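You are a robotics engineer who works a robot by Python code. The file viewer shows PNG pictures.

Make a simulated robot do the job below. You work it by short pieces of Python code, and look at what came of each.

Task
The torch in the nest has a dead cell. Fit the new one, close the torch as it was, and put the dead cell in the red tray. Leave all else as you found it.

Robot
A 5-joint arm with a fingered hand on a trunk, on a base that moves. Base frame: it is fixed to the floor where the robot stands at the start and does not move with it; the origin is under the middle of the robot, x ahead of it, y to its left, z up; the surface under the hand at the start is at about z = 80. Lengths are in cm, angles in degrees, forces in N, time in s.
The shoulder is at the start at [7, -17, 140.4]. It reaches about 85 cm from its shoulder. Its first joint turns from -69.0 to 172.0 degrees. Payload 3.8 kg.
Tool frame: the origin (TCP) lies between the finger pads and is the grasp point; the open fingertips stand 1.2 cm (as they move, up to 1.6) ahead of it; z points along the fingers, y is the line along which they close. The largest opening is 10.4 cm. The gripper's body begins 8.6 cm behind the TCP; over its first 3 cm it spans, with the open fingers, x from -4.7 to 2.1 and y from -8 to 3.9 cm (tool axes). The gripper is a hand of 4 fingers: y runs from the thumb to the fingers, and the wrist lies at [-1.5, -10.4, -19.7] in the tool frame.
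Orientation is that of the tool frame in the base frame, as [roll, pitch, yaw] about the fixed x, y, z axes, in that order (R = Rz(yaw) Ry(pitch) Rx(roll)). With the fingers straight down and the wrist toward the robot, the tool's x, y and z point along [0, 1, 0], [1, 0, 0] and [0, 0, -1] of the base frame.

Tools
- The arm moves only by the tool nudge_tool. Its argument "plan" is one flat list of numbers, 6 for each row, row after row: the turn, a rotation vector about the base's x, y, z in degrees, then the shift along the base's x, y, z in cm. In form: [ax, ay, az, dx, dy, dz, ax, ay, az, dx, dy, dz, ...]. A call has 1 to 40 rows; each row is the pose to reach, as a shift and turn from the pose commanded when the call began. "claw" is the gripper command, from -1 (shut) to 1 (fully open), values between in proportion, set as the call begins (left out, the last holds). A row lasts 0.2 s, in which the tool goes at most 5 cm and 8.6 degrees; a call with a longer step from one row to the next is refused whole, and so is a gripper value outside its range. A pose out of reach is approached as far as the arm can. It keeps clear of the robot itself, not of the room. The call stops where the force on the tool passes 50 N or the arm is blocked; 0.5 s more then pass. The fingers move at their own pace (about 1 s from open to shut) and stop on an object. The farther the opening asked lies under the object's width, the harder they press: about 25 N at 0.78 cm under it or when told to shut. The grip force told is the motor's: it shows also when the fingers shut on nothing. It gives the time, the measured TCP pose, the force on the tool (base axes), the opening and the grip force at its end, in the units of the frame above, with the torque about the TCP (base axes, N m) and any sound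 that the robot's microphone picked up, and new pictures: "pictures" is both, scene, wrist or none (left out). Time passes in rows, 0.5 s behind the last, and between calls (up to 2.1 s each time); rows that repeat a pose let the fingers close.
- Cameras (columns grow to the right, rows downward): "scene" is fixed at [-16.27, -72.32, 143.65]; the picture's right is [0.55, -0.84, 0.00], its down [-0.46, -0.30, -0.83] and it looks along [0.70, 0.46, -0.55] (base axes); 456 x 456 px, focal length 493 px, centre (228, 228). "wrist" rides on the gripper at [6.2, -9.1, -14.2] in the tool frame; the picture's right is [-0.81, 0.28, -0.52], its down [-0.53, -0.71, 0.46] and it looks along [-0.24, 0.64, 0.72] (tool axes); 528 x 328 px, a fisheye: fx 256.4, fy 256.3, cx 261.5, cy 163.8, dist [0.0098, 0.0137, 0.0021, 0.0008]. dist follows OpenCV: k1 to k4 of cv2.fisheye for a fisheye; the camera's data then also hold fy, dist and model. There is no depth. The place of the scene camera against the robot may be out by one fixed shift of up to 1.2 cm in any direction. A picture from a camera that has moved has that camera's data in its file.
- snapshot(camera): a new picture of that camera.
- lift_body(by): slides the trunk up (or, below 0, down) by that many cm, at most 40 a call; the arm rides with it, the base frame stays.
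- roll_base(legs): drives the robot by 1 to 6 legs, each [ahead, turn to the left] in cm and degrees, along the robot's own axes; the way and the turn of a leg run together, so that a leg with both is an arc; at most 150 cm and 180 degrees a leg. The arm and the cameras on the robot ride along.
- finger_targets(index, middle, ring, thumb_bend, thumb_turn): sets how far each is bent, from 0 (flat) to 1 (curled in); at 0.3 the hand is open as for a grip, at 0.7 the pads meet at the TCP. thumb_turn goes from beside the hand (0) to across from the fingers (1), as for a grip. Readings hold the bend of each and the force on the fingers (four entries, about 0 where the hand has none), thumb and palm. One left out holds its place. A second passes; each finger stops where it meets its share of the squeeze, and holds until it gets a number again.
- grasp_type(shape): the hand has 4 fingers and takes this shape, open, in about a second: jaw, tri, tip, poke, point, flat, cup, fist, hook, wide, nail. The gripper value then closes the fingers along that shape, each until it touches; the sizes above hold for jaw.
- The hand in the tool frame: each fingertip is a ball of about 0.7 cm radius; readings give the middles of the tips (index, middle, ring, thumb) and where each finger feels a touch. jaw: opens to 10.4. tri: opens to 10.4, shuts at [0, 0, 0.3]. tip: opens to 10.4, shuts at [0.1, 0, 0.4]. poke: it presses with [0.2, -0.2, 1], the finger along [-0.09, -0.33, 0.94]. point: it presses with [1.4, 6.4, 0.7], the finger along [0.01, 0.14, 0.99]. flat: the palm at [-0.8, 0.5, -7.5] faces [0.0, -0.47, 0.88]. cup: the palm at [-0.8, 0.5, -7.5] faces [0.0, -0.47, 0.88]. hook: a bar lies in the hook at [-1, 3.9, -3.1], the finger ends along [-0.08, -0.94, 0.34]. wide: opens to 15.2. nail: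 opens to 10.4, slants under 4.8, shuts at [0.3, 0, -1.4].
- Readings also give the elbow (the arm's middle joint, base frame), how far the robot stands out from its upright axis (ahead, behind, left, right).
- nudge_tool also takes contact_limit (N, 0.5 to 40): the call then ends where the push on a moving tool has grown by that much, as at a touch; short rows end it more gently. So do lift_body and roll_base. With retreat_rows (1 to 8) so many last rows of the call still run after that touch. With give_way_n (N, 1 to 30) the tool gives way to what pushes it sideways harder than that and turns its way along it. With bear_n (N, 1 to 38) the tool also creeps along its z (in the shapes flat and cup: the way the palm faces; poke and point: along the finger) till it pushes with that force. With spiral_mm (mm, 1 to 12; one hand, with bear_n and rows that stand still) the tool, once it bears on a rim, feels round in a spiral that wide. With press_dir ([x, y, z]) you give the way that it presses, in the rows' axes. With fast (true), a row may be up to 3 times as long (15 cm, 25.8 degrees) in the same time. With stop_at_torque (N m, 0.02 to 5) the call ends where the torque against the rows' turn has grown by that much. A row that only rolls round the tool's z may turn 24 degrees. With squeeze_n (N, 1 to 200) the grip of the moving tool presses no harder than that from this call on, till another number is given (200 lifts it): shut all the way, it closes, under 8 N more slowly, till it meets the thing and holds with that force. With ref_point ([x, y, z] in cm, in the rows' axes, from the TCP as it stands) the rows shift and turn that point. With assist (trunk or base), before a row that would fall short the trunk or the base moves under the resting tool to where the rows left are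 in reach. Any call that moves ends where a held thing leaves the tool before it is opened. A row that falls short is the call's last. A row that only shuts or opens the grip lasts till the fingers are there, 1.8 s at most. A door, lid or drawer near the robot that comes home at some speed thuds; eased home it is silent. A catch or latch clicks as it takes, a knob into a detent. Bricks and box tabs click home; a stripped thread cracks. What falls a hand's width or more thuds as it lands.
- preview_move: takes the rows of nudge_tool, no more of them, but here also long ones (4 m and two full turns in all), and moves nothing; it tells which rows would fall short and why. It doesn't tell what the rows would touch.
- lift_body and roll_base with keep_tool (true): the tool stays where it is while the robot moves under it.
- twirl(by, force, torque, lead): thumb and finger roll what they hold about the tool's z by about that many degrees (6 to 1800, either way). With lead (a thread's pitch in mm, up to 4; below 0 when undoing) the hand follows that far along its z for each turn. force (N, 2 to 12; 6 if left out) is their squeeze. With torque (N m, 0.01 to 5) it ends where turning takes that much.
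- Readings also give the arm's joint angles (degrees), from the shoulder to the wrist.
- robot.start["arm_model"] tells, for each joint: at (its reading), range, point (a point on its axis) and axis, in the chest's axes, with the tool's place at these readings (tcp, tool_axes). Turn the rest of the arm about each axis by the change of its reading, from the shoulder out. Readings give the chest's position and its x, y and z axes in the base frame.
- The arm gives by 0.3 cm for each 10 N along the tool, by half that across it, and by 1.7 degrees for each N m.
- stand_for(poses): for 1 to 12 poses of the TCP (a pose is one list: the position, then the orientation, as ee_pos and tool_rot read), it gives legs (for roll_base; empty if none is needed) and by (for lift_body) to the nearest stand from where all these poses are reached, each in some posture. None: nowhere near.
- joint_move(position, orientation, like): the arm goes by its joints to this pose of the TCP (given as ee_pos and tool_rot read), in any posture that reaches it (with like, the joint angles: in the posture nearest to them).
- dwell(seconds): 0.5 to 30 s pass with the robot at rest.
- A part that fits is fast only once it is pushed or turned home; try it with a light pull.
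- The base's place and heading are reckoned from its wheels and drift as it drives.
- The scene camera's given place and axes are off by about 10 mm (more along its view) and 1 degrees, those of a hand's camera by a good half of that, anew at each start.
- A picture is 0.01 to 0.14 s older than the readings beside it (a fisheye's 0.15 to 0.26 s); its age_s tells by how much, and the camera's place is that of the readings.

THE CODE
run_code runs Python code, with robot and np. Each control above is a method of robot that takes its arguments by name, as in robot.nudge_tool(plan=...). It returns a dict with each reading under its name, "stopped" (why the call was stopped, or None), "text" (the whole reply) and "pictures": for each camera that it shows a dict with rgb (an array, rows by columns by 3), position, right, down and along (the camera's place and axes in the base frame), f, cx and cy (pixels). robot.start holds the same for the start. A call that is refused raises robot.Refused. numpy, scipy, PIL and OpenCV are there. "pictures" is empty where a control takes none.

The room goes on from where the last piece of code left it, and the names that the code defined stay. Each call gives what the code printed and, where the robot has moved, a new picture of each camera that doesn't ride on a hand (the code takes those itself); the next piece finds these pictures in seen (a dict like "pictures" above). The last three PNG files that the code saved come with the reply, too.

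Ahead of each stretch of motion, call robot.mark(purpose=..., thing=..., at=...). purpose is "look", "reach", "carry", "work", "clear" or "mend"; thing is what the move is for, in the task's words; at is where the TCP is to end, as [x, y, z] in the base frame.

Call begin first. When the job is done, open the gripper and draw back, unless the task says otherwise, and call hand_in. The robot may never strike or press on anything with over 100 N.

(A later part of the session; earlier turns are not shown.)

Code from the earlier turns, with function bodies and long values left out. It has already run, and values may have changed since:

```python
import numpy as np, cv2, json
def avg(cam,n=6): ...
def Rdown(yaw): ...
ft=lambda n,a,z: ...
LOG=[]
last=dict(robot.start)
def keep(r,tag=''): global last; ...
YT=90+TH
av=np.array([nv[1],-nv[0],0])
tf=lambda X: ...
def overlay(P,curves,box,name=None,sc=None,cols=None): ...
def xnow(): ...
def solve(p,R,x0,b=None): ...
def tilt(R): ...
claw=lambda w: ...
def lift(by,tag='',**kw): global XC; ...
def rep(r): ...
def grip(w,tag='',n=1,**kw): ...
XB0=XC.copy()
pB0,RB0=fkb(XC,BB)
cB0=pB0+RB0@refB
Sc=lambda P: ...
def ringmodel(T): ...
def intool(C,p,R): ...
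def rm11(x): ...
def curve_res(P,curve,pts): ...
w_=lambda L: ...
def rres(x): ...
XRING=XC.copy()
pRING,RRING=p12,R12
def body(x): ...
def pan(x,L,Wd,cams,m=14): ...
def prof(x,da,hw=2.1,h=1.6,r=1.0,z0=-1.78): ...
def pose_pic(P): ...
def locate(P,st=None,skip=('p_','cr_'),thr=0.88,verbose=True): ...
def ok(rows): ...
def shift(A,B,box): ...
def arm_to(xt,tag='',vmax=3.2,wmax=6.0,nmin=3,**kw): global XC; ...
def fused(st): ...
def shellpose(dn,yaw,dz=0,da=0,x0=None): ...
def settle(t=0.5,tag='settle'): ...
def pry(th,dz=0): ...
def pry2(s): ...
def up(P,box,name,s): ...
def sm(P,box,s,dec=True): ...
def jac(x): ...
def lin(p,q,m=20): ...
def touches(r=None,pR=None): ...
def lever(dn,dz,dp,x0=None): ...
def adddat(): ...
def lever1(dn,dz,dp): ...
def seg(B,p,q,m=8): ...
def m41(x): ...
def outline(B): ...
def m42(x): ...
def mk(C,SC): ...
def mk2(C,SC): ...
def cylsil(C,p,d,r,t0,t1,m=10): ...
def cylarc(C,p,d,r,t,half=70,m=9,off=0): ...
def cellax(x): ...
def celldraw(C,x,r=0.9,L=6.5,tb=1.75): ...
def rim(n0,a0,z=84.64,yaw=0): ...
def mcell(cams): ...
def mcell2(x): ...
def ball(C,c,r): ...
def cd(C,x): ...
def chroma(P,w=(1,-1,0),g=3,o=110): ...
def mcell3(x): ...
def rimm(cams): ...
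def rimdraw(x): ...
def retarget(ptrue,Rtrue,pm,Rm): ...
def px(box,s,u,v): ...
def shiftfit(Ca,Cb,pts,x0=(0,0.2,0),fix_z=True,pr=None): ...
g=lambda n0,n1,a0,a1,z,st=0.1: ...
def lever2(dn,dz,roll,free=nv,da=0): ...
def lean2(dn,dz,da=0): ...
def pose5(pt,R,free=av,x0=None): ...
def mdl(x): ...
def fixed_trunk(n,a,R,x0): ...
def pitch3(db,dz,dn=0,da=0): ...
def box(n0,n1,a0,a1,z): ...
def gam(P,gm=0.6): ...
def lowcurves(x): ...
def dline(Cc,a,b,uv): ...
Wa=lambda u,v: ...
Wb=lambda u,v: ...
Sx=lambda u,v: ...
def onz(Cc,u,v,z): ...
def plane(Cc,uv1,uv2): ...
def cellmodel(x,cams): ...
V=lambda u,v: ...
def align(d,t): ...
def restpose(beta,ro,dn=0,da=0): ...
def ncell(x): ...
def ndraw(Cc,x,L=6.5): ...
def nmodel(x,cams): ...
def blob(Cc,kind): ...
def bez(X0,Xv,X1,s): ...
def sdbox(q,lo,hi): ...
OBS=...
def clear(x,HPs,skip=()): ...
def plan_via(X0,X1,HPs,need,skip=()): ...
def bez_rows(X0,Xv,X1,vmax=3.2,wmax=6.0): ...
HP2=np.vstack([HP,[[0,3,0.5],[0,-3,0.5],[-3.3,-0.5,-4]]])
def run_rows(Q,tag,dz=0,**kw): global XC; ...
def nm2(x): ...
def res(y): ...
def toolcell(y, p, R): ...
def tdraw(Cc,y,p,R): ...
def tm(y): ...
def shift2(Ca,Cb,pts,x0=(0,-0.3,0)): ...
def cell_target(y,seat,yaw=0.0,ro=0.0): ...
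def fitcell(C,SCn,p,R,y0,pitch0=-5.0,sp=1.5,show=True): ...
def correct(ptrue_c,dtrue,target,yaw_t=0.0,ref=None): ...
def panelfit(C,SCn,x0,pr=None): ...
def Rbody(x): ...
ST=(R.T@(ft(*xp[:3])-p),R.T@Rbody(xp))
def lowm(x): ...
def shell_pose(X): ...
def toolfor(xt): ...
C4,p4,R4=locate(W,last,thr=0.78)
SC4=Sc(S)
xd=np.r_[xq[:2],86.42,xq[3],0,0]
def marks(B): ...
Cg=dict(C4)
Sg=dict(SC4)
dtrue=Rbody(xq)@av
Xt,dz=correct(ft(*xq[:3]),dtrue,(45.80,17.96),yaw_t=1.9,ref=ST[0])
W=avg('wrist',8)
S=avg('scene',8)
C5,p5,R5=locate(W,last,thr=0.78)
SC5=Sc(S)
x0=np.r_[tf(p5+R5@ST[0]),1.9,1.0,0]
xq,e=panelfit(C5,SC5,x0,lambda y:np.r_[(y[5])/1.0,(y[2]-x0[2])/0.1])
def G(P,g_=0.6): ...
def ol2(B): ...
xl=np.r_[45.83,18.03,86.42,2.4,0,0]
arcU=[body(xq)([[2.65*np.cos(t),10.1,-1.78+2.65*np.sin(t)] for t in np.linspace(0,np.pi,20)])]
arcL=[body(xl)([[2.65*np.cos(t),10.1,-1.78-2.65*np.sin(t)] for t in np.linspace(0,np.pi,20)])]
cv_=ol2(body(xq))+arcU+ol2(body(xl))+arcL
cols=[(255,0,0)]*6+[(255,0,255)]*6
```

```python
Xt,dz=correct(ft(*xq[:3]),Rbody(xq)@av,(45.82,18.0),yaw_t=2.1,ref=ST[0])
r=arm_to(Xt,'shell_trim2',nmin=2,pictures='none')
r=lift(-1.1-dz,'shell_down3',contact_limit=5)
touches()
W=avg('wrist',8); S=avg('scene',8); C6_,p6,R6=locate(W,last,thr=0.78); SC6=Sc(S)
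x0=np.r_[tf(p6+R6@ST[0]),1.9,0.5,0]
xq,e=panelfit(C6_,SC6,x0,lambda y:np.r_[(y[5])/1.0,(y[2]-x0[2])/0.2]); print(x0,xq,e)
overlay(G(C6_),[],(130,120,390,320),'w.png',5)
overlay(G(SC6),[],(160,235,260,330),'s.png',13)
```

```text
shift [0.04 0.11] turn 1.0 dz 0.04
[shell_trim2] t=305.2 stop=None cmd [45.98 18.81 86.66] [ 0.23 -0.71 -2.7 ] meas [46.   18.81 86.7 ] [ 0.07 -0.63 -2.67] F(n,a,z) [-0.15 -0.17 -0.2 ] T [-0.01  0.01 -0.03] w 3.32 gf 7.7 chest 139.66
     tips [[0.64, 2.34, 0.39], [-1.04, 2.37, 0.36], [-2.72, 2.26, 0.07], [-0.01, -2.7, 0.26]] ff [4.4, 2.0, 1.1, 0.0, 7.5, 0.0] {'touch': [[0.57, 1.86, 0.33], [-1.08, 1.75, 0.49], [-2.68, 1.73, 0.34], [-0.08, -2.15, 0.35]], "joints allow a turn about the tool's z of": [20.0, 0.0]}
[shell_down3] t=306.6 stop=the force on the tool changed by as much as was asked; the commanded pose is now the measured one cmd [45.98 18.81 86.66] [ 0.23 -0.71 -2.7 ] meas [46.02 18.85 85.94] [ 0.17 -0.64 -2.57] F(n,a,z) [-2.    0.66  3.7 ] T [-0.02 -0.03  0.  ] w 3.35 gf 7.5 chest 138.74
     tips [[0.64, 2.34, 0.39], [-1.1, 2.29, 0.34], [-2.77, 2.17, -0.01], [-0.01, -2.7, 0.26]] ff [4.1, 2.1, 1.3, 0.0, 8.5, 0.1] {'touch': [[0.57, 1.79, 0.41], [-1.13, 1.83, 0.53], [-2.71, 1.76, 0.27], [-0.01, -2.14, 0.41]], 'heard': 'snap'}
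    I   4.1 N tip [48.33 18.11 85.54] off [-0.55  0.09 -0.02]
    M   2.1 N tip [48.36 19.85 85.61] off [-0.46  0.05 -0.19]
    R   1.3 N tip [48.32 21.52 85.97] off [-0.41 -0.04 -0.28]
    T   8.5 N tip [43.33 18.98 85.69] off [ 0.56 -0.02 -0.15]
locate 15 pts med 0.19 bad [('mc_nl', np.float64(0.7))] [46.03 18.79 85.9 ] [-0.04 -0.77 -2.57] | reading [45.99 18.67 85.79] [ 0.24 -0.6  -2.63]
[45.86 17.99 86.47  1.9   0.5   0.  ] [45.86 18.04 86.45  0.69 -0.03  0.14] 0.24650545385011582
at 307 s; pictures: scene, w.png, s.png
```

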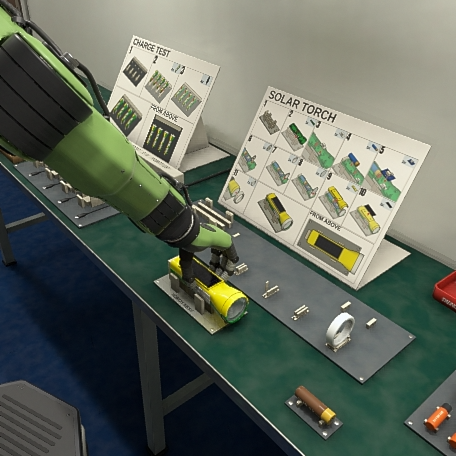

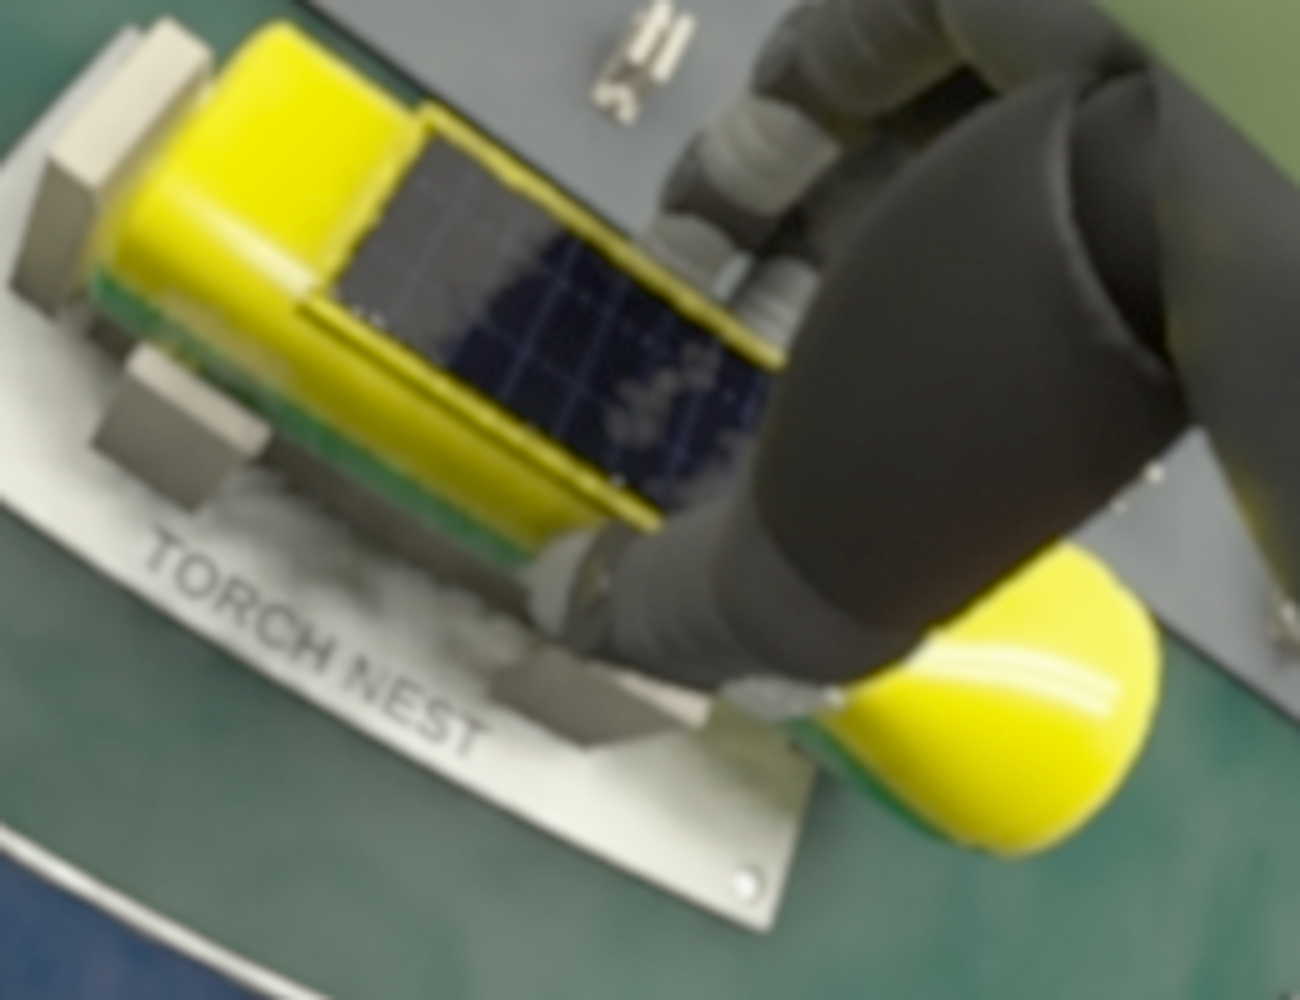

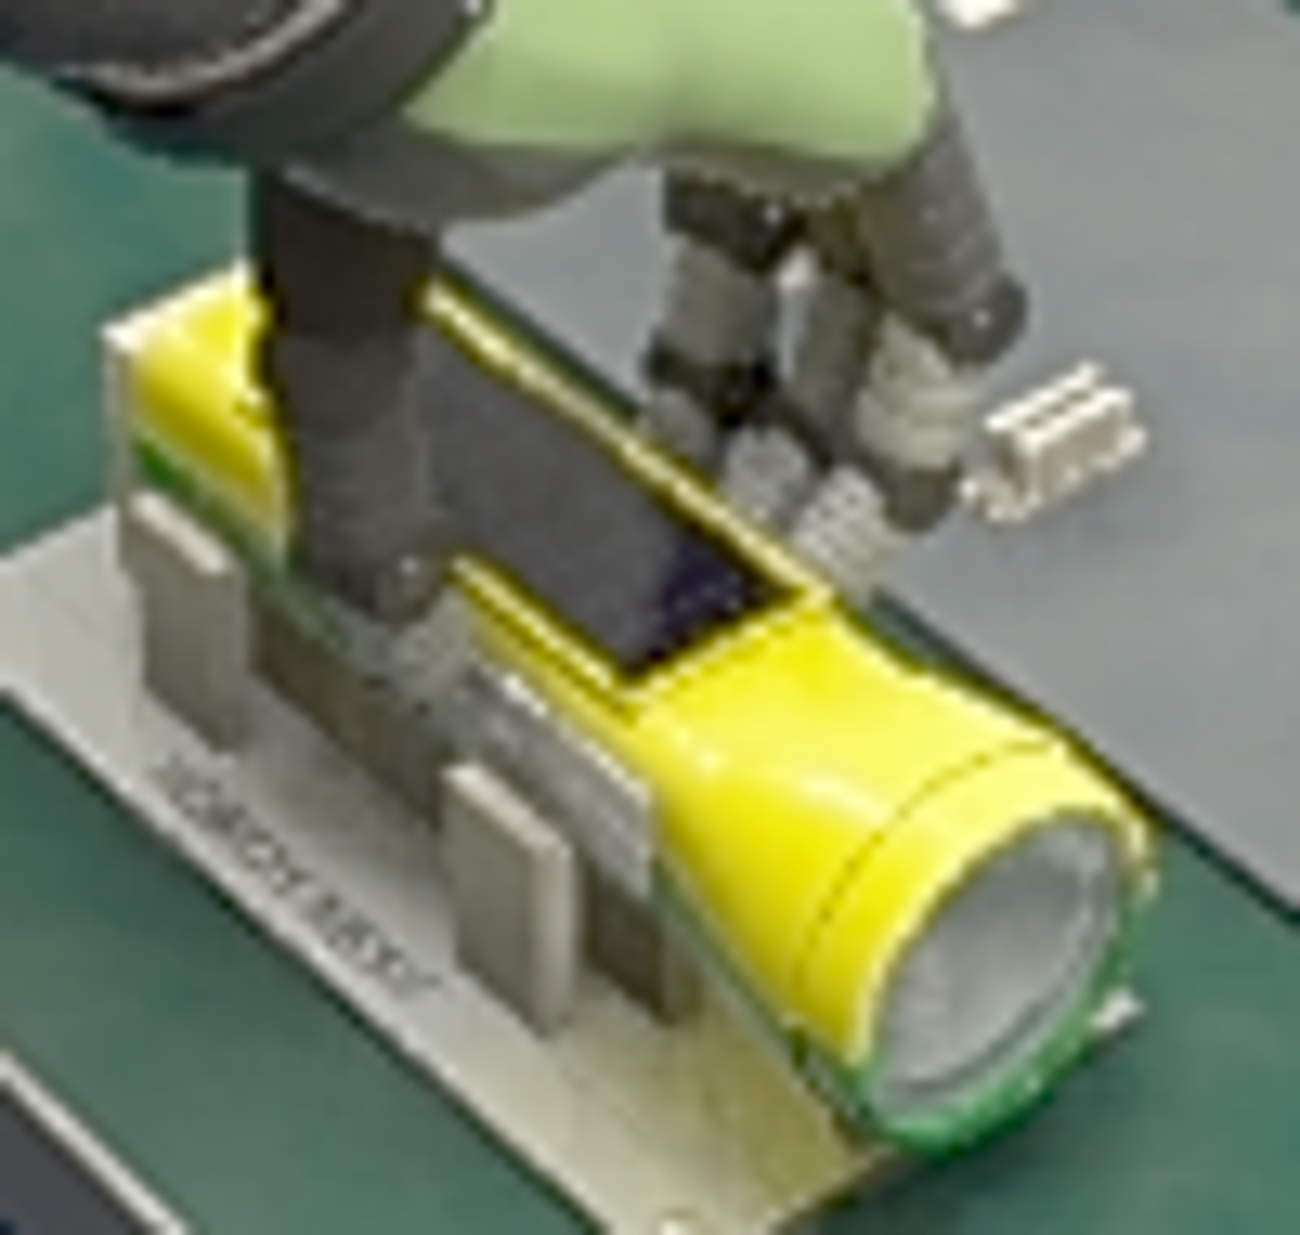

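```python
XC=solve(*fused(last),xnow()); PAN1=xq.copy()
print('XRING',XRING,tf(pRING),tilt(RRING)); print('XB0',XB0,cB0,RB0)
for i,(tag,r_) in enumerate([(l[0],l[1]) for l in LOG][:30]):
    p,R=fused(r_); print(i,tag,'t%.0f'%r_['t'],tf(p),tilt(R).round(1),'w',r_['grip_width'],'gf',r_['grip_force'],'F',tf(r_['wrist_force']).round(1),r_.get('heard'),r_['fingertips'],r_.get('touch'))
print(OBS)
```

```text
XRING [-53.79  87.57  48.04  28.92 105.13 124.23] [56.91 41.77 85.48] [-0.66  0.1   0.1 ]
XB0 [-48.71  64.35  79.51  -3.8   81.05 139.54] [ 36.66 -38.89  84.6 ] [[ 0.27  0.96 -0.  ]
 [ 0.96 -0.27 -0.  ]
 [-0.    0.   -1.  ]]
0 up t2 [ 56.55  50.91 112.62] [  0.    0.1 -15.6] w 10.39 gf 0.0 F [ 0.6 -0.3 -0.1] None [[0.59, 5.85, 0.33], [-1.11, 5.87, 0.36], [-2.77, 5.88, 0.01], [-0.04, -5.93, 0.2]] None
1 pre t4 [39.48 46.6  95.04] [ 0.1 -0.2  5.7] w 10.39 gf 0.0 F [ 0.1 -0.3  0.1] None [[0.59, 5.85, 0.33], [-1.11, 5.87, 0.36], [-2.77, 5.88, 0.01], [-0.04, -5.93, 0.2]] None
2 drive t11 [46.95 25.21 95.06] [-0.  -0.  -0.6] w 10.37 gf 0.0 F [-0.  -0.4 -0.2] None [[0.59, 5.85, 0.33], [-1.11, 5.87, 0.36], [-2.77, 5.88, 0.01], [-0.04, -5.93, 0.2]] None
3 tip t12 [46.94 25.22 95.02] [ 0.  -0.  -0.6] w 10.37 gf 0.1 F [-0.1 -0.4  0.8] None [[-0.01, 5.82, 0.28], [-0.95, -0.33, -4.46], [-2.56, -0.64, -5.07], [-0.04, -5.93, 0.2]] None
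4 over bezel t14 [45.82 27.61 93.95] [ 0.1 -0.1 -0.2] w 8.12 gf 0.1 F [ 0.9  0.3 -0.2] None [[-0.04, 4.74, 0.42], [-0.93, -0.41, -4.65], [-2.48, -0.67, -5.47], [0.01, -4.89, 0.29]] None
5 down to bezel t20 [45.83 27.59 85.04] [-0.1  0.  -0.2] w 8.12 gf 0.0 F [-0.5  0.5 -0.2] None [[-0.04, 4.74, 0.42], [-0.93, -0.41, -4.65], [-2.48, -0.67, -5.47], [0.01, -4.89, 0.29]] None
6 close bezel t21 [45.83 27.61 85.05] [-0.1  0.  -0.1] w 5.17 gf 19.9 F [0.5 0.8 2.1] None [[0.17, 3.25, 0.37], [-0.98, -0.39, -4.99], [-2.49, -0.68, -5.73], [0.04, -3.46, 0.36]] [[0.04, 2.82, 0.47], None, None, [0.01, -2.99, 0.41]]
7 pull t23 [45.94 28.17 85.13] [-0.2  0.1 -0.2] w 4.82 gf 20.2 F [ 0.1 -0.   0.6] None [[0.16, 3.14, 0.4], [-0.89, -0.17, -5.92], [-2.5, -0.52, -6.52], [0.04, -3.46, 0.36]] [[0.07, 2.79, 0.52], None, None, [-0.01, -2.98, 0.39]]
8 lean t24 [46.24 28.28 85.12] [-1.   0.  -1.4] w 4.76 gf 20.0 F [-2.5 -0.7  0.1] None [[0.16, 3.14, 0.4], [-0.89, -0.17, -5.92], [-2.5, -0.52, -6.52], [0.04, -3.46, 0.36]] [[0.05, 2.67, 0.49], None, None, [0.09, -3.0, 0.4]]
9 lean2 t25 [46.48 28.33 85.03] [-1.6 -0.1 -1.5] w 4.73 gf 20.1 F [-6.8  1.2  0.9] None [[0.18, 2.89, 0.46], [-0.89, -0.17, -5.92], [-2.5, -0.52, -6.52], [0.06, -3.74, 0.28]] [[0.11, 2.51, 0.53], None, None, [0.12, -3.26, 0.36]]
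10 pull2 t27 [46.4  28.55 85.14] [-1.7  0.1 -1.7] w 4.73 gf 19.8 F [-6.6 -3.5  0.4] None [[0.18, 2.89, 0.46], [-0.89, -0.17, -5.92], [-2.5, -0.52, -6.52], [0.18, -3.72, 0.32]] [[0.25, 2.49, 0.51], None, None, [0.24, -3.2, 0.4]]
11 pull3 t29 [46.84 29.12 85.18] [-2.   0.1 -1.6] w 4.74 gf 20.3 F [-8.7 -3.2  0.2] pop [[0.07, 2.61, 0.47], [-0.89, -0.17, -5.92], [-2.5, -0.52, -6.52], [0.27, -3.94, 0.24]] [[0.05, 2.19, 0.49], None, None, [0.29, -3.48, 0.34]]
12 draw off t31 [46.08 30.98 85.02] [-1.4  0.  -1.6] w 4.64 gf 19.8 F [-0.2 -0.7  0.6] None [[0.1, 3.11, 0.38], [-0.89, -0.17, -5.92], [-2.5, -0.52, -6.52], [0.02, -3.52, 0.28]] [[0.07, 2.71, 0.52], None, None, [-0.04, -2.99, 0.38]]
13 over cradle t35 [ 56.83  41.98 100.94] [-0.7  0.3  0.3] w 4.17 gf 20.2 F [ 0.1 -1.1  0.2] None [[-0.06, 2.89, 0.44], [-0.89, -0.17, -5.92], [-2.5, -0.52, -6.52], [0.0, -3.22, 0.33]] [[-0.03, 2.5, 0.52], None, None, [-0.06, -2.77, 0.6]]
14 down t37 [56.96 41.97 86.24] [-0.7  0.   0.1] w 4.17 gf 20.5 F [-0.8  0.8  0.7] None [[-0.06, 2.89, 0.44], [-0.89, -0.17, -5.92], [-2.5, -0.52, -6.52], [0.0, -3.22, 0.33]] [[0.04, 2.53, 0.44], None, None, [-0.07, -2.8, 0.56]]
15 align t38 [56.9  41.65 85.79] [-0.7  0.1  0. ] w 4.17 gf 19.8 F [-1.7 -0.5  1.9] None [[-0.06, 2.89, 0.44], [-0.89, -0.17, -5.92], [-2.5, -0.52, -6.52], [0.0, -3.22, 0.33]] [[-0.01, 2.44, 0.54], None, None, [0.02, -2.81, 0.65]]
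16 seat t39 [56.86 41.65 85.7 ] [-0.5  0.2  0. ] w 4.17 gf 20.1 F [ 0.1 -0.1 -0.8] None [[-0.06, 2.89, 0.44], [-0.89, -0.17, -5.92], [-2.5, -0.52, -6.52], [0.0, -3.22, 0.33]] [[-0.02, 2.46, 0.59], None, None, [-0.01, -2.82, 0.56]]
17 seat t40 [56.81 41.75 85.49] [-0.5  0.2  0. ] w 4.14 gf 19.9 F [-0.5  0.   1.3] None [[-0.06, 2.89, 0.44], [-0.89, -0.17, -5.92], [-2.5, -0.52, -6.52], [0.0, -3.22, 0.33]] [[0.07, 2.45, 0.5], None, None, [-0.07, -2.84, 0.54]]
18 release ring t42 [56.95 41.64 85.48] [-0.7  0.1  0.1] w 7.52 gf 0.1 F [ 0.3 -0.1  1.3] None [[0.03, 4.55, 0.4], [-0.96, -0.42, -4.69], [-2.45, -0.7, -5.61], [-0.03, -4.6, 0.34]] None
19 rise t45 [ 57.04  41.68 104.68] [-0.6  0.3 -0.1] w 7.52 gf 0.1 F [ 0.5  0.9 -0.3] None [[0.03, 4.55, 0.4], [-0.96, -0.42, -4.69], [-2.45, -0.7, -5.61], [-0.03, -4.6, 0.34]] None
20 tri t46 [ 57.01  41.67 104.7 ] [-0.6  0.3 -0.1] w 9.26 gf 0.0 F [0. 0. 0.] None [[0.78, 5.8, 0.36], [-0.96, 5.4, 0.41], [-2.45, -0.7, -5.61], [0.02, -5.93, 0.08]] None
21 over shell t48 [50.03 28.91 92.86] [-0.3 -0.5 -0.9] w 5.99 gf 0.0 F [ 1.1 -0.9  0.1] None [[0.83, 3.71, 0.38], [-0.93, 3.72, 0.4], [-2.54, -0.76, -5.41], [-0.01, -3.74, 0.35]] None
22 over shell t50 [45.83 18.13 90.63] [ 0.1 -0.1 -1.8] w 5.99 gf 0.0 F [ 1.  -0.3  0.4] None [[0.83, 3.71, 0.38], [-0.93, 3.72, 0.4], [-2.54, -0.76, -5.41], [-0.01, -3.74, 0.35]] None
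23 down to shell t54 [45.81 18.1  85.58] [ 0.2  0.2 -1.7] w 5.99 gf 0.0 F [0.2 0.7 0.2] None [[0.83, 3.71, 0.38], [-0.93, 3.72, 0.4], [-2.54, -0.76, -5.41], [-0.01, -3.74, 0.35]] None
24 close shell t56 [45.81 18.11 85.57] [ 0.2  0.2 -1.7] w 3.39 gf 7.4 F [0.2 0.8 1.2] None [[0.83, 2.42, 0.35], [-0.74, 2.4, 0.36], [-2.48, -0.56, -6.38], [0.03, -2.66, 0.27]] [[0.82, 1.99, 0.49], [-0.78, 1.88, 0.38], None, [-0.01, -2.16, 0.38]]
25 try lift t57 [45.73 18.13 85.97] [ 0.2  0.2 -1.7] w 3.38 gf 8.8 F [ 1.2 -0.2 -0.9] None [[0.83, 2.42, 0.35], [-0.74, 2.4, 0.36], [-2.58, -0.55, -6.42], [0.03, -2.66, 0.27]] [[0.75, 1.94, 0.46], [-0.83, 1.83, 0.42], None, [0.03, -2.18, 0.38]]
26 back down t58 [45.85 18.01 85.55] [-0.   0.2 -1.8] w 3.34 gf 7.7 F [0.4 0.6 1.1] None [[0.83, 2.42, 0.35], [-0.74, 2.4, 0.36], [-2.58, -0.55, -6.42], [0.03, -2.66, 0.27]] [[0.77, 1.94, 0.55], [-0.73, 1.97, 0.36], None, [-0.01, -2.16, 0.48]]
27 lean shell t59 [46.26 18.05 85.59] [-0.8  0.4 -0.3] w 3.03 gf 17.5 F [-9.1 -1.7  0.4] None [[0.78, 2.07, 0.32], [-0.89, 2.12, 0.4], [-2.5, -0.49, -6.61], [0.0, -2.92, 0.41]] [[0.79, 1.61, 0.4], [-0.93, 1.59, 0.38], None, [0.0, -2.47, 0.37]]
28 try lift 2 t60 [46.33 17.97 85.9 ] [-0.7  0.3 -0.2] w 3.04 gf 17.6 F [-7.4 -0.6 -3.8] None [[0.78, 2.07, 0.32], [-0.89, 2.12, 0.4], [-2.5, -0.49, -6.61], [0.0, -2.92, 0.41]] [[0.81, 1.6, 0.41], [-0.87, 1.6, 0.27], None, [0.04, -2.38, 0.46]]
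29 back down t61 [46.34 17.97 85.55] [-0.7  0.3 -0.3] w 3.05 gf 18.7 F [-10.5  -0.1   3.1] None [[0.83, 2.0, 0.4], [-0.89, 2.12, 0.4], [-2.5, -0.49, -6.61], [0.0, -2.92, 0.41]] [[0.79, 1.55, 0.36], [-0.81, 1.53, 0.34], None, [-0.01, -2.38, 0.37]]
{'bezel': ([53.9, 41, 80], [59.8, 42.5, 86.7]), 'shell': ([43.5, 29.5, 80], [52, 47, 83.1]), 'torch': ([42.9, 10, 80], [48.8, 23.5, 85.8]), 'post': ([55, 23, 80], [59, 26, 82.7]), 'table': ([38, -100, 70], [120, 150, 81.6]), 'dead': ([42.4, 44.7, 80], [44.4, 51.4, 83.1]), 'head': ([42.9, 23.5, 80], [48.8, 28.5, 87.3]), 'racks': ([54, -8, 80], [68, 19, 82.9])}
at 307 s; pictures: none, as the robot has not moved
```

```python
OBS.pop('shell',None); OBS['torch']=([42.9,10,80],[48.8,23.5,86.7]); OBS['head']=([42.9,23,80],[48.8,28.5,87.7])
robot.mark(purpose="clear",thing="torch upper shell",at=[float(v) for v in ft(46.0,18.85,90.0)])
r=grip(6.0,'release shell',n=1,pictures='none')
r=lift(4.0,'rise from shell')
if r['stopped']: 
    XC=solve(*fused(last),xnow()); r=lift(90.0-tf(fused(last)[0])[2],'rise2')
XC=solve(*fused(last),xnow())
S=avg('scene',8); SC7=Sc(S); W=avg('wrist',8); C7_,p7,R7=locate(W,last,thr=0.78)
xq,e=panelfit(C7_,SC7,PAN1,lambda y:np.r_[(y[5])/1.0,(y[2]-86.42)/0.2]); print(xq,e)
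overlay(G(C7_),outline(body(xq)),(130,100,390,300),'w.png',5)
overlay(G(SC7),[],(160,235,260,330),'s.png',13)
```

```text
[release shell] t=308.7 stop=None cmd [46.02 18.85 85.94] [ 0.17 -0.64 -2.57] meas [46.06 18.85 85.96] [ 0.15 -0.6  -2.65] F(n,a,z) [-0.16 -0.58 -0.3 ] T [-0.02  0.02  0.02] w 6.05 gf 0.0 chest 138.74
     tips [[0.57, 3.67, 0.42], [-1.02, 3.67, 0.47], [-2.67, 3.75, -0.12], [0.09, -3.86, 0.3]] ff [0.0, 0.0, 0.0, 0.0, 0.1, 0.0] {'mean force': [0.05, 0.07, 0.66], "joints allow a turn about the tool's z of": [20.0, 0.0]}
[rise from shell] t=309.8 stop=None cmd [46.02 18.85 89.94] [ 0.17 -0.64 -2.57] meas [46.05 18.84 89.93] [ 0.28 -0.64 -2.65] F(n,a,z) [-0.55 -0.47  0.7 ] T [0.03 0.   0.01] w 6.11 gf 0.1 chest 142.65
     tips [[0.57, 3.67, 0.42], [-1.11, 3.74, 0.43], [-2.67, 3.75, -0.12], [0.09, -3.86, 0.3]] ff [0.0, 0.0, 0.0, 0.0, 0.1, 0.0] {}
locate 17 pts med 0.23 bad [('card_bl', np.float64(2.1))] [46.03 18.76 89.92] [ 0.21 -0.66 -2.65] | reading [46.13 18.82 89.79] [ 0.21 -0.63 -2.75]
[45.92 17.98 86.41  0.39 -0.3  -0.12] 0.23871210675431312
at 310 s; pictures: scene, w.png, s.png
```

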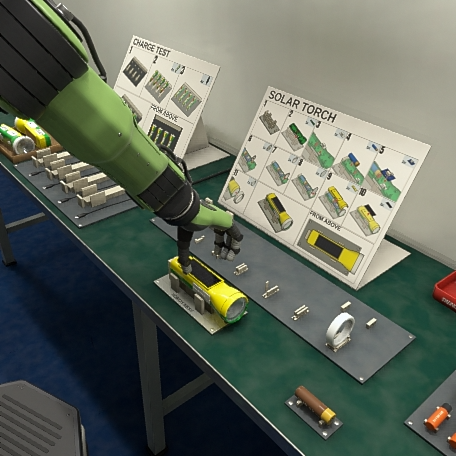

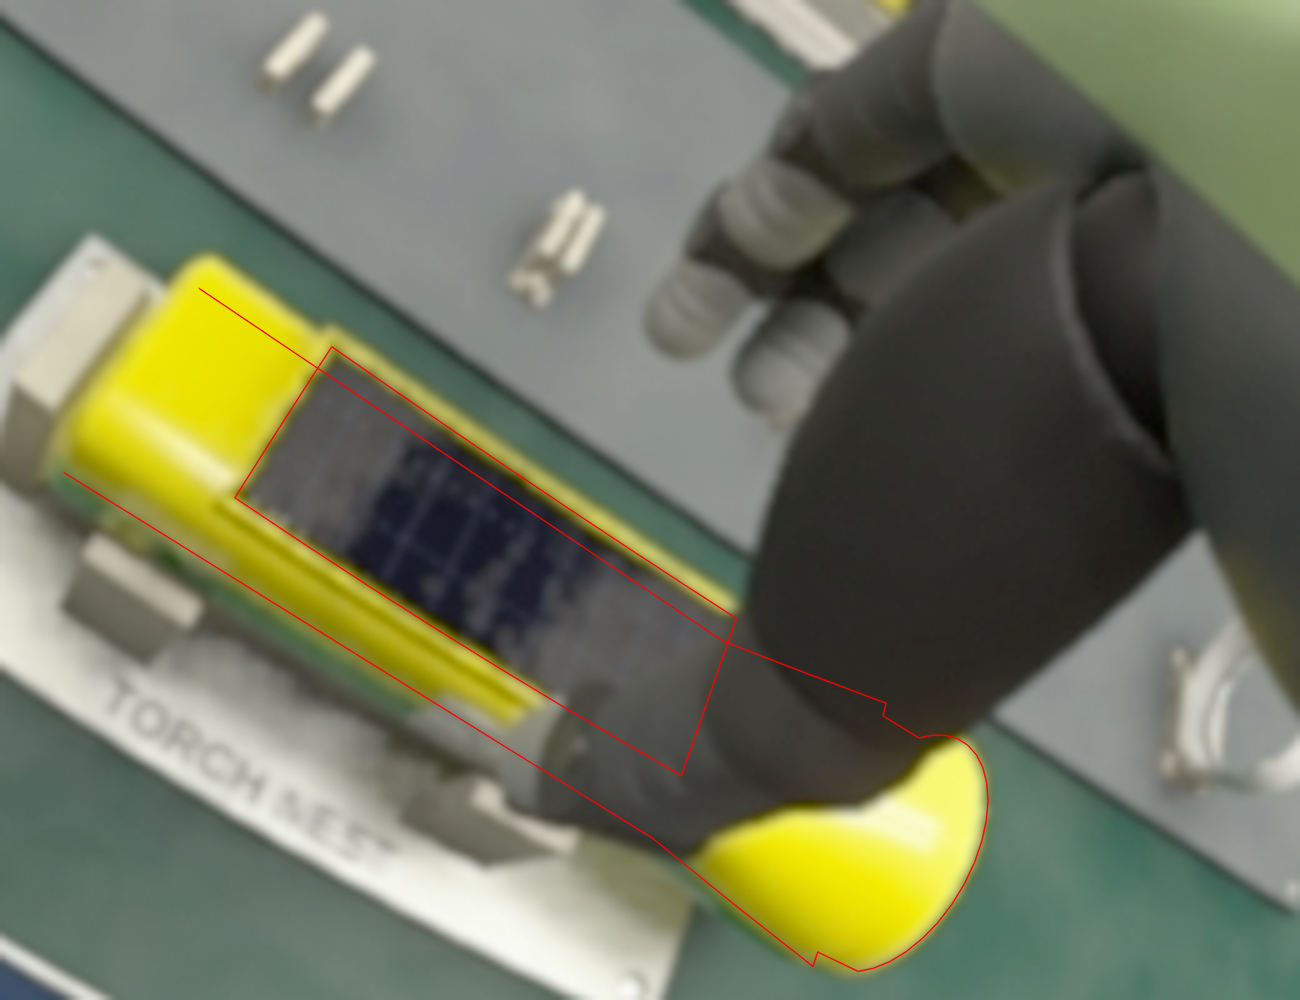

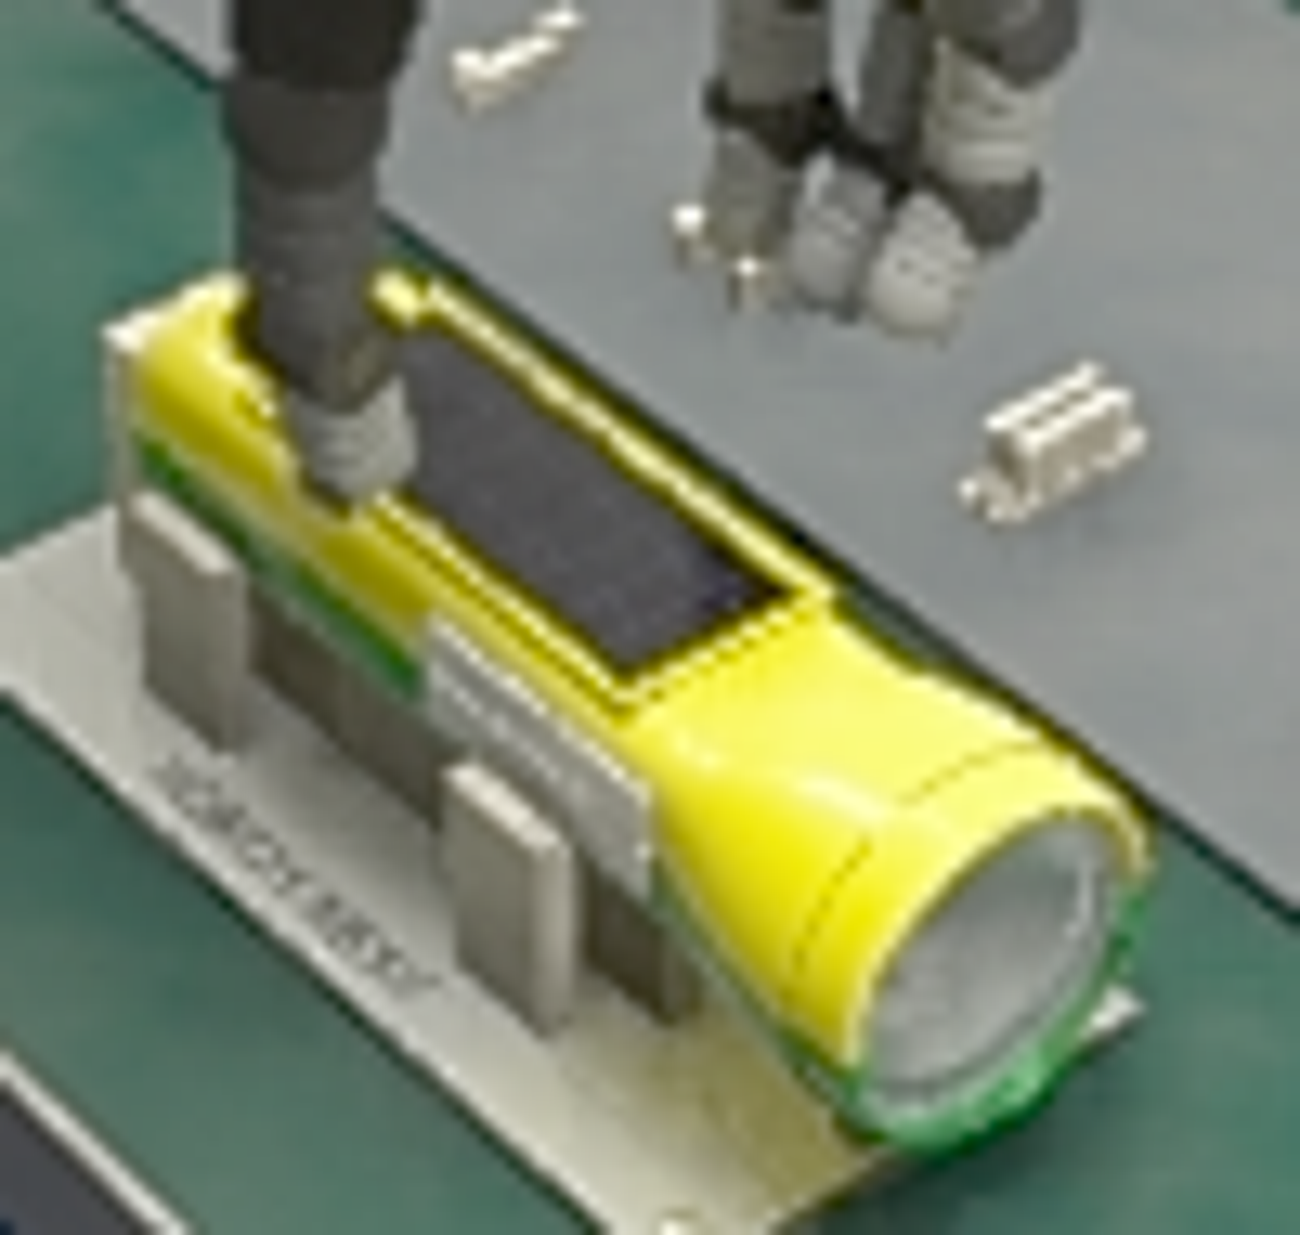

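```python
PAN1=(xq+PAN1)/2; print(PAN1)
pG=ft(56.85,41.77,84.1); XG=solve(pG,Rdown(YT),XRING); print(XG)
robot.mark(purpose="reach",thing="torch bezel",at=[float(v) for v in pG])
Xa=np.r_[XG[:5],XC[5]]
print([round(clear(XC+(Xa-XC)*s,HP2),1) for s in np.linspace(0,1,11)])
r=keep(robot.grasp_type(shape='tip'),'tip'); rep(r)
r=arm_to(Xa,'over bezel cradle',vmax=3.4,claw=claw(8.1),pictures='none')
r=lift(XG[5]+6.0-XC[5],'down to bezel 1')
S=avg('scene',8); SC8=Sc(S); W=avg('wrist',8); C8_,p8,R8=locate(W,last,thr=0.78)
def ringc(x,da,rad,t0=0,t1=360,m=50):
    # x=(n,a,z,yaw,pitch)
    t=np.radians(np.linspace(t0,t1,m)); return body(np.r_[x[:5],0])(np.c_[rad*np.cos(t),np.full(m,da),rad*np.sin(t)])
xr=np.array([56.85,41.77,83.73,0,0])
cv_=[ringc(xr,-0.7,2.92),ringc(xr,0.7,2.92)]
overlay(C8_,cv_,(200,110,400,300),'w.png',6,[(255,0,0),(0,0,255)])
overlay(SC8,cv_,(305,285,385,365),'s.png',14,[(255,0,0),(0,0,255)])
```

```text
[45.89 18.01 86.43  0.54 -0.16  0.01]
[-54.63  88.23  47.75  29.31 105.95 122.69]
[np.float64(2.1), np.float64(1.9), np.float64(1.7), np.float64(2.4), np.float64(3.6), np.float64(6.0), np.float64(8.7), np.float64(10.2), np.float64(11.6), np.float64(13.7), np.float64(16.2)]
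[tip] t=310.7 stop=None cmd [46.05 18.84 89.93] [ 0.28 -0.64 -2.65] meas [46.06 18.79 89.97] [ 0.26 -0.6  -2.67] F(n,a,z) [-0.23 -0.45 -0.6 ] T [-0.04 -0.01 -0.01] w 9.84 gf 0.0 chest 142.65
     tips [[0.03, 5.85, 0.22], [-0.86, -0.34, -4.62], [-2.5, -0.79, -5.14], [0.08, -5.93, 0.22]] ff [0.0, 0.0, 0.0, 0.0, 0.1, 0.0] {}
preview ok for dz [-0.25, 0, 0.25]
[over bezel cradle] t=314.4 stop=None cmd [ 56.85  41.77 104.03] [ 0.  0. -0.] meas [ 56.81  41.71 103.9 ] [ 0.06 -0.39 -0.11] F(n,a,z) [ 1.06 -1.02 -0.1 ] T [-0.01  0.01  0.  ] w 8.4 gf 0.0 chest 142.73
     tips [[-0.03, 4.8, 0.37], [-0.94, -0.35, -4.73], [-2.48, -0.7, -5.51], [0.03, -4.98, 0.32]] ff [0.0, 0.0, 0.1, 0.0, 0.1, 0.0] {"joints allow a turn about the tool's z of": [0.0, 0.0]}
[down to bezel 1] t=316.6 stop=None cmd [56.85 41.77 90.1 ] [ 0.  0. -0.] meas [56.91 41.69 90.02] [ 0.05 -0.41 -0.15] F(n,a,z) [0.47 0.18 0.4 ] T [0.02 0.03 0.  ] w 8.4 gf 0.0 chest 128.88
     tips [[-0.03, 4.8, 0.37], [-0.94, -0.35, -4.73], [-2.48, -0.7, -5.51], [0.03, -4.98, 0.32]] ff [0.1, 0.0, 0.0, 0.0, 0.0, 0.1] {}
locate 9 pts med 0.08 bad [('m_fr', np.float64(7.2)), ('blk2', np.float64(1.0))] [56.97 41.82 89.89] [-0.   -0.31 -0.08] | reading [56.87 41.67 90.14] [ 0.02 -0.3  -0.16]
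at 317 s; pictures: scene, w.png, s.png
```

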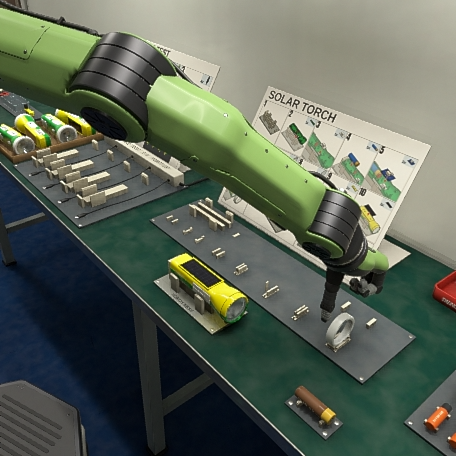

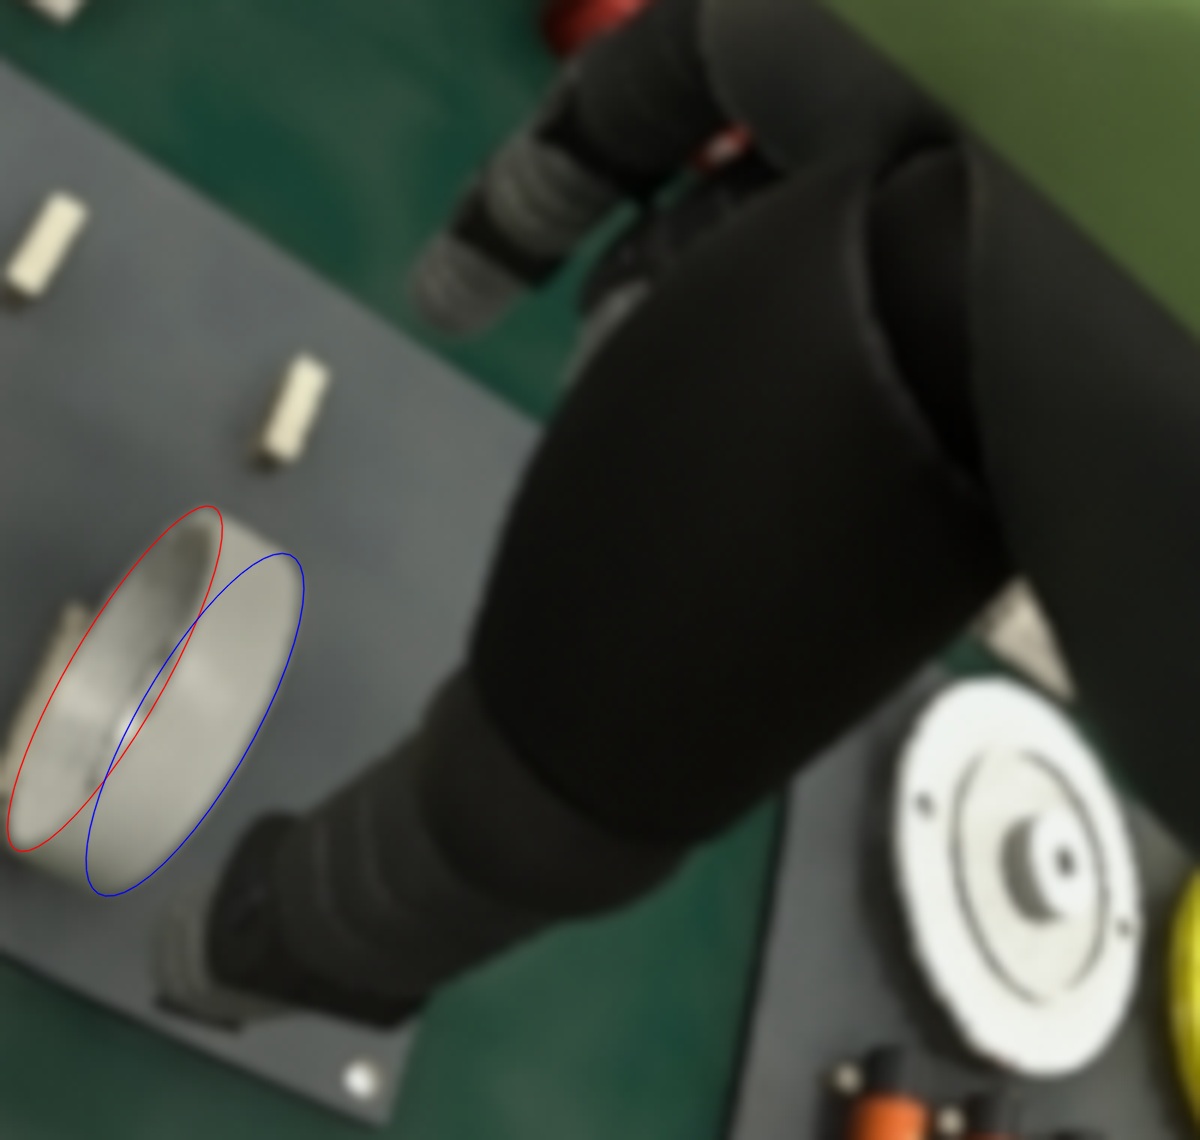

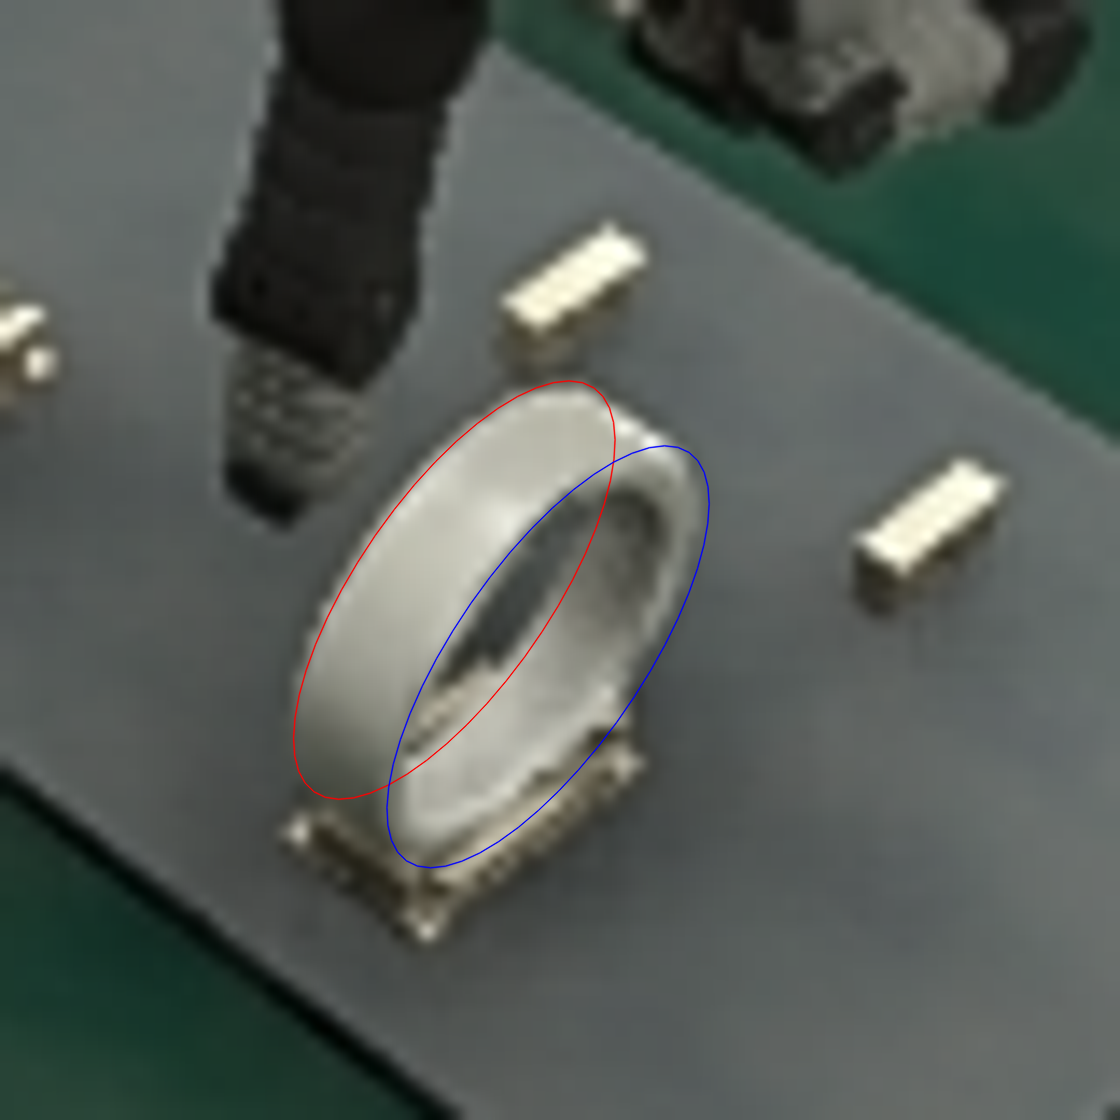

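```python
r=lift(-5.85,'down to bezel 2',contact_limit=6)
assert not r['stopped']
r=grip(None,'pinch bezel',n=1,squeeze_n=7,pictures='none'); touches()
S=avg('scene',6); SC9=Sc(S); W=avg('wrist',6); C9_,p9,R9=locate(W,last,thr=0.78)
overlay(G(C9_),cv_,(200,110,420,300),'w.png',6,[(255,0,0),(0,0,255)])
overlay(SC9,cv_,(305,285,385,365),'s.png',12,[(255,0,0),(0,0,255)])
```

```text
[down to bezel 2] t=320.8 stop=None cmd [56.85 41.77 84.25] [ 0.  0. -0.] meas [56.81 41.75 84.25] [ 0.01 -0.41 -0.08] F(n,a,z) [ 0.26 -0.18  2.  ] T [-0.04  0.02  0.  ] w 8.4 gf 0.0 chest 123.02
     tips [[-0.03, 4.8, 0.37], [-0.94, -0.35, -4.73], [-2.48, -0.7, -5.51], [0.03, -4.98, 0.32]] ff [0.1, 2.2, 0.1, 0.0, 0.0, 0.1] {'touch': [None, [-0.77, 0.11, -2.37], None, None]}
[pinch bezel] t=323.1 stop=None cmd [56.85 41.77 84.25] [ 0.  0. -0.] meas [56.79 41.7  84.14] [ 0.03 -0.37 -0.11] F(n,a,z) [ 0.65 -0.28  0.3 ] T [ 0.01 -0.02 -0.02] w 5.29 gf 7.2 chest 123.02
     tips [[-0.02, 3.3, 0.41], [-0.89, -0.3, -5.12], [-2.44, -0.66, -5.87], [0.03, -3.49, 0.2]] ff [6.4, 0.0, 0.0, 0.1, 5.9, 0.1] {'mean force': [0.34, -0.16, 2.12], 'touch': [[-0.02, 2.81, 0.26], None, None, [0.04, -2.92, 0.37]], "joints allow a turn about the tool's z of": [0.0, 0.0]}
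    I   6.4 N tip [60.09 41.72 83.73] off [-0.49 -0.    0.15]
    M   0.0 N tip [56.5  42.56 89.27] off None
    R   0.0 N tip [56.14 44.1  90.03] off None
    T   5.9 N tip [53.3  41.68 83.95] off [ 0.57 -0.01 -0.17]
locate 6 pts med 0.08 bad [] [56.79 41.74 84.09] [-0.16 -0.45  0.13] | reading [56.77 41.67 84.08] [-0.09 -0.35 -0.1 ]
at 323 s; pictures: scene, w.png, s.png
```

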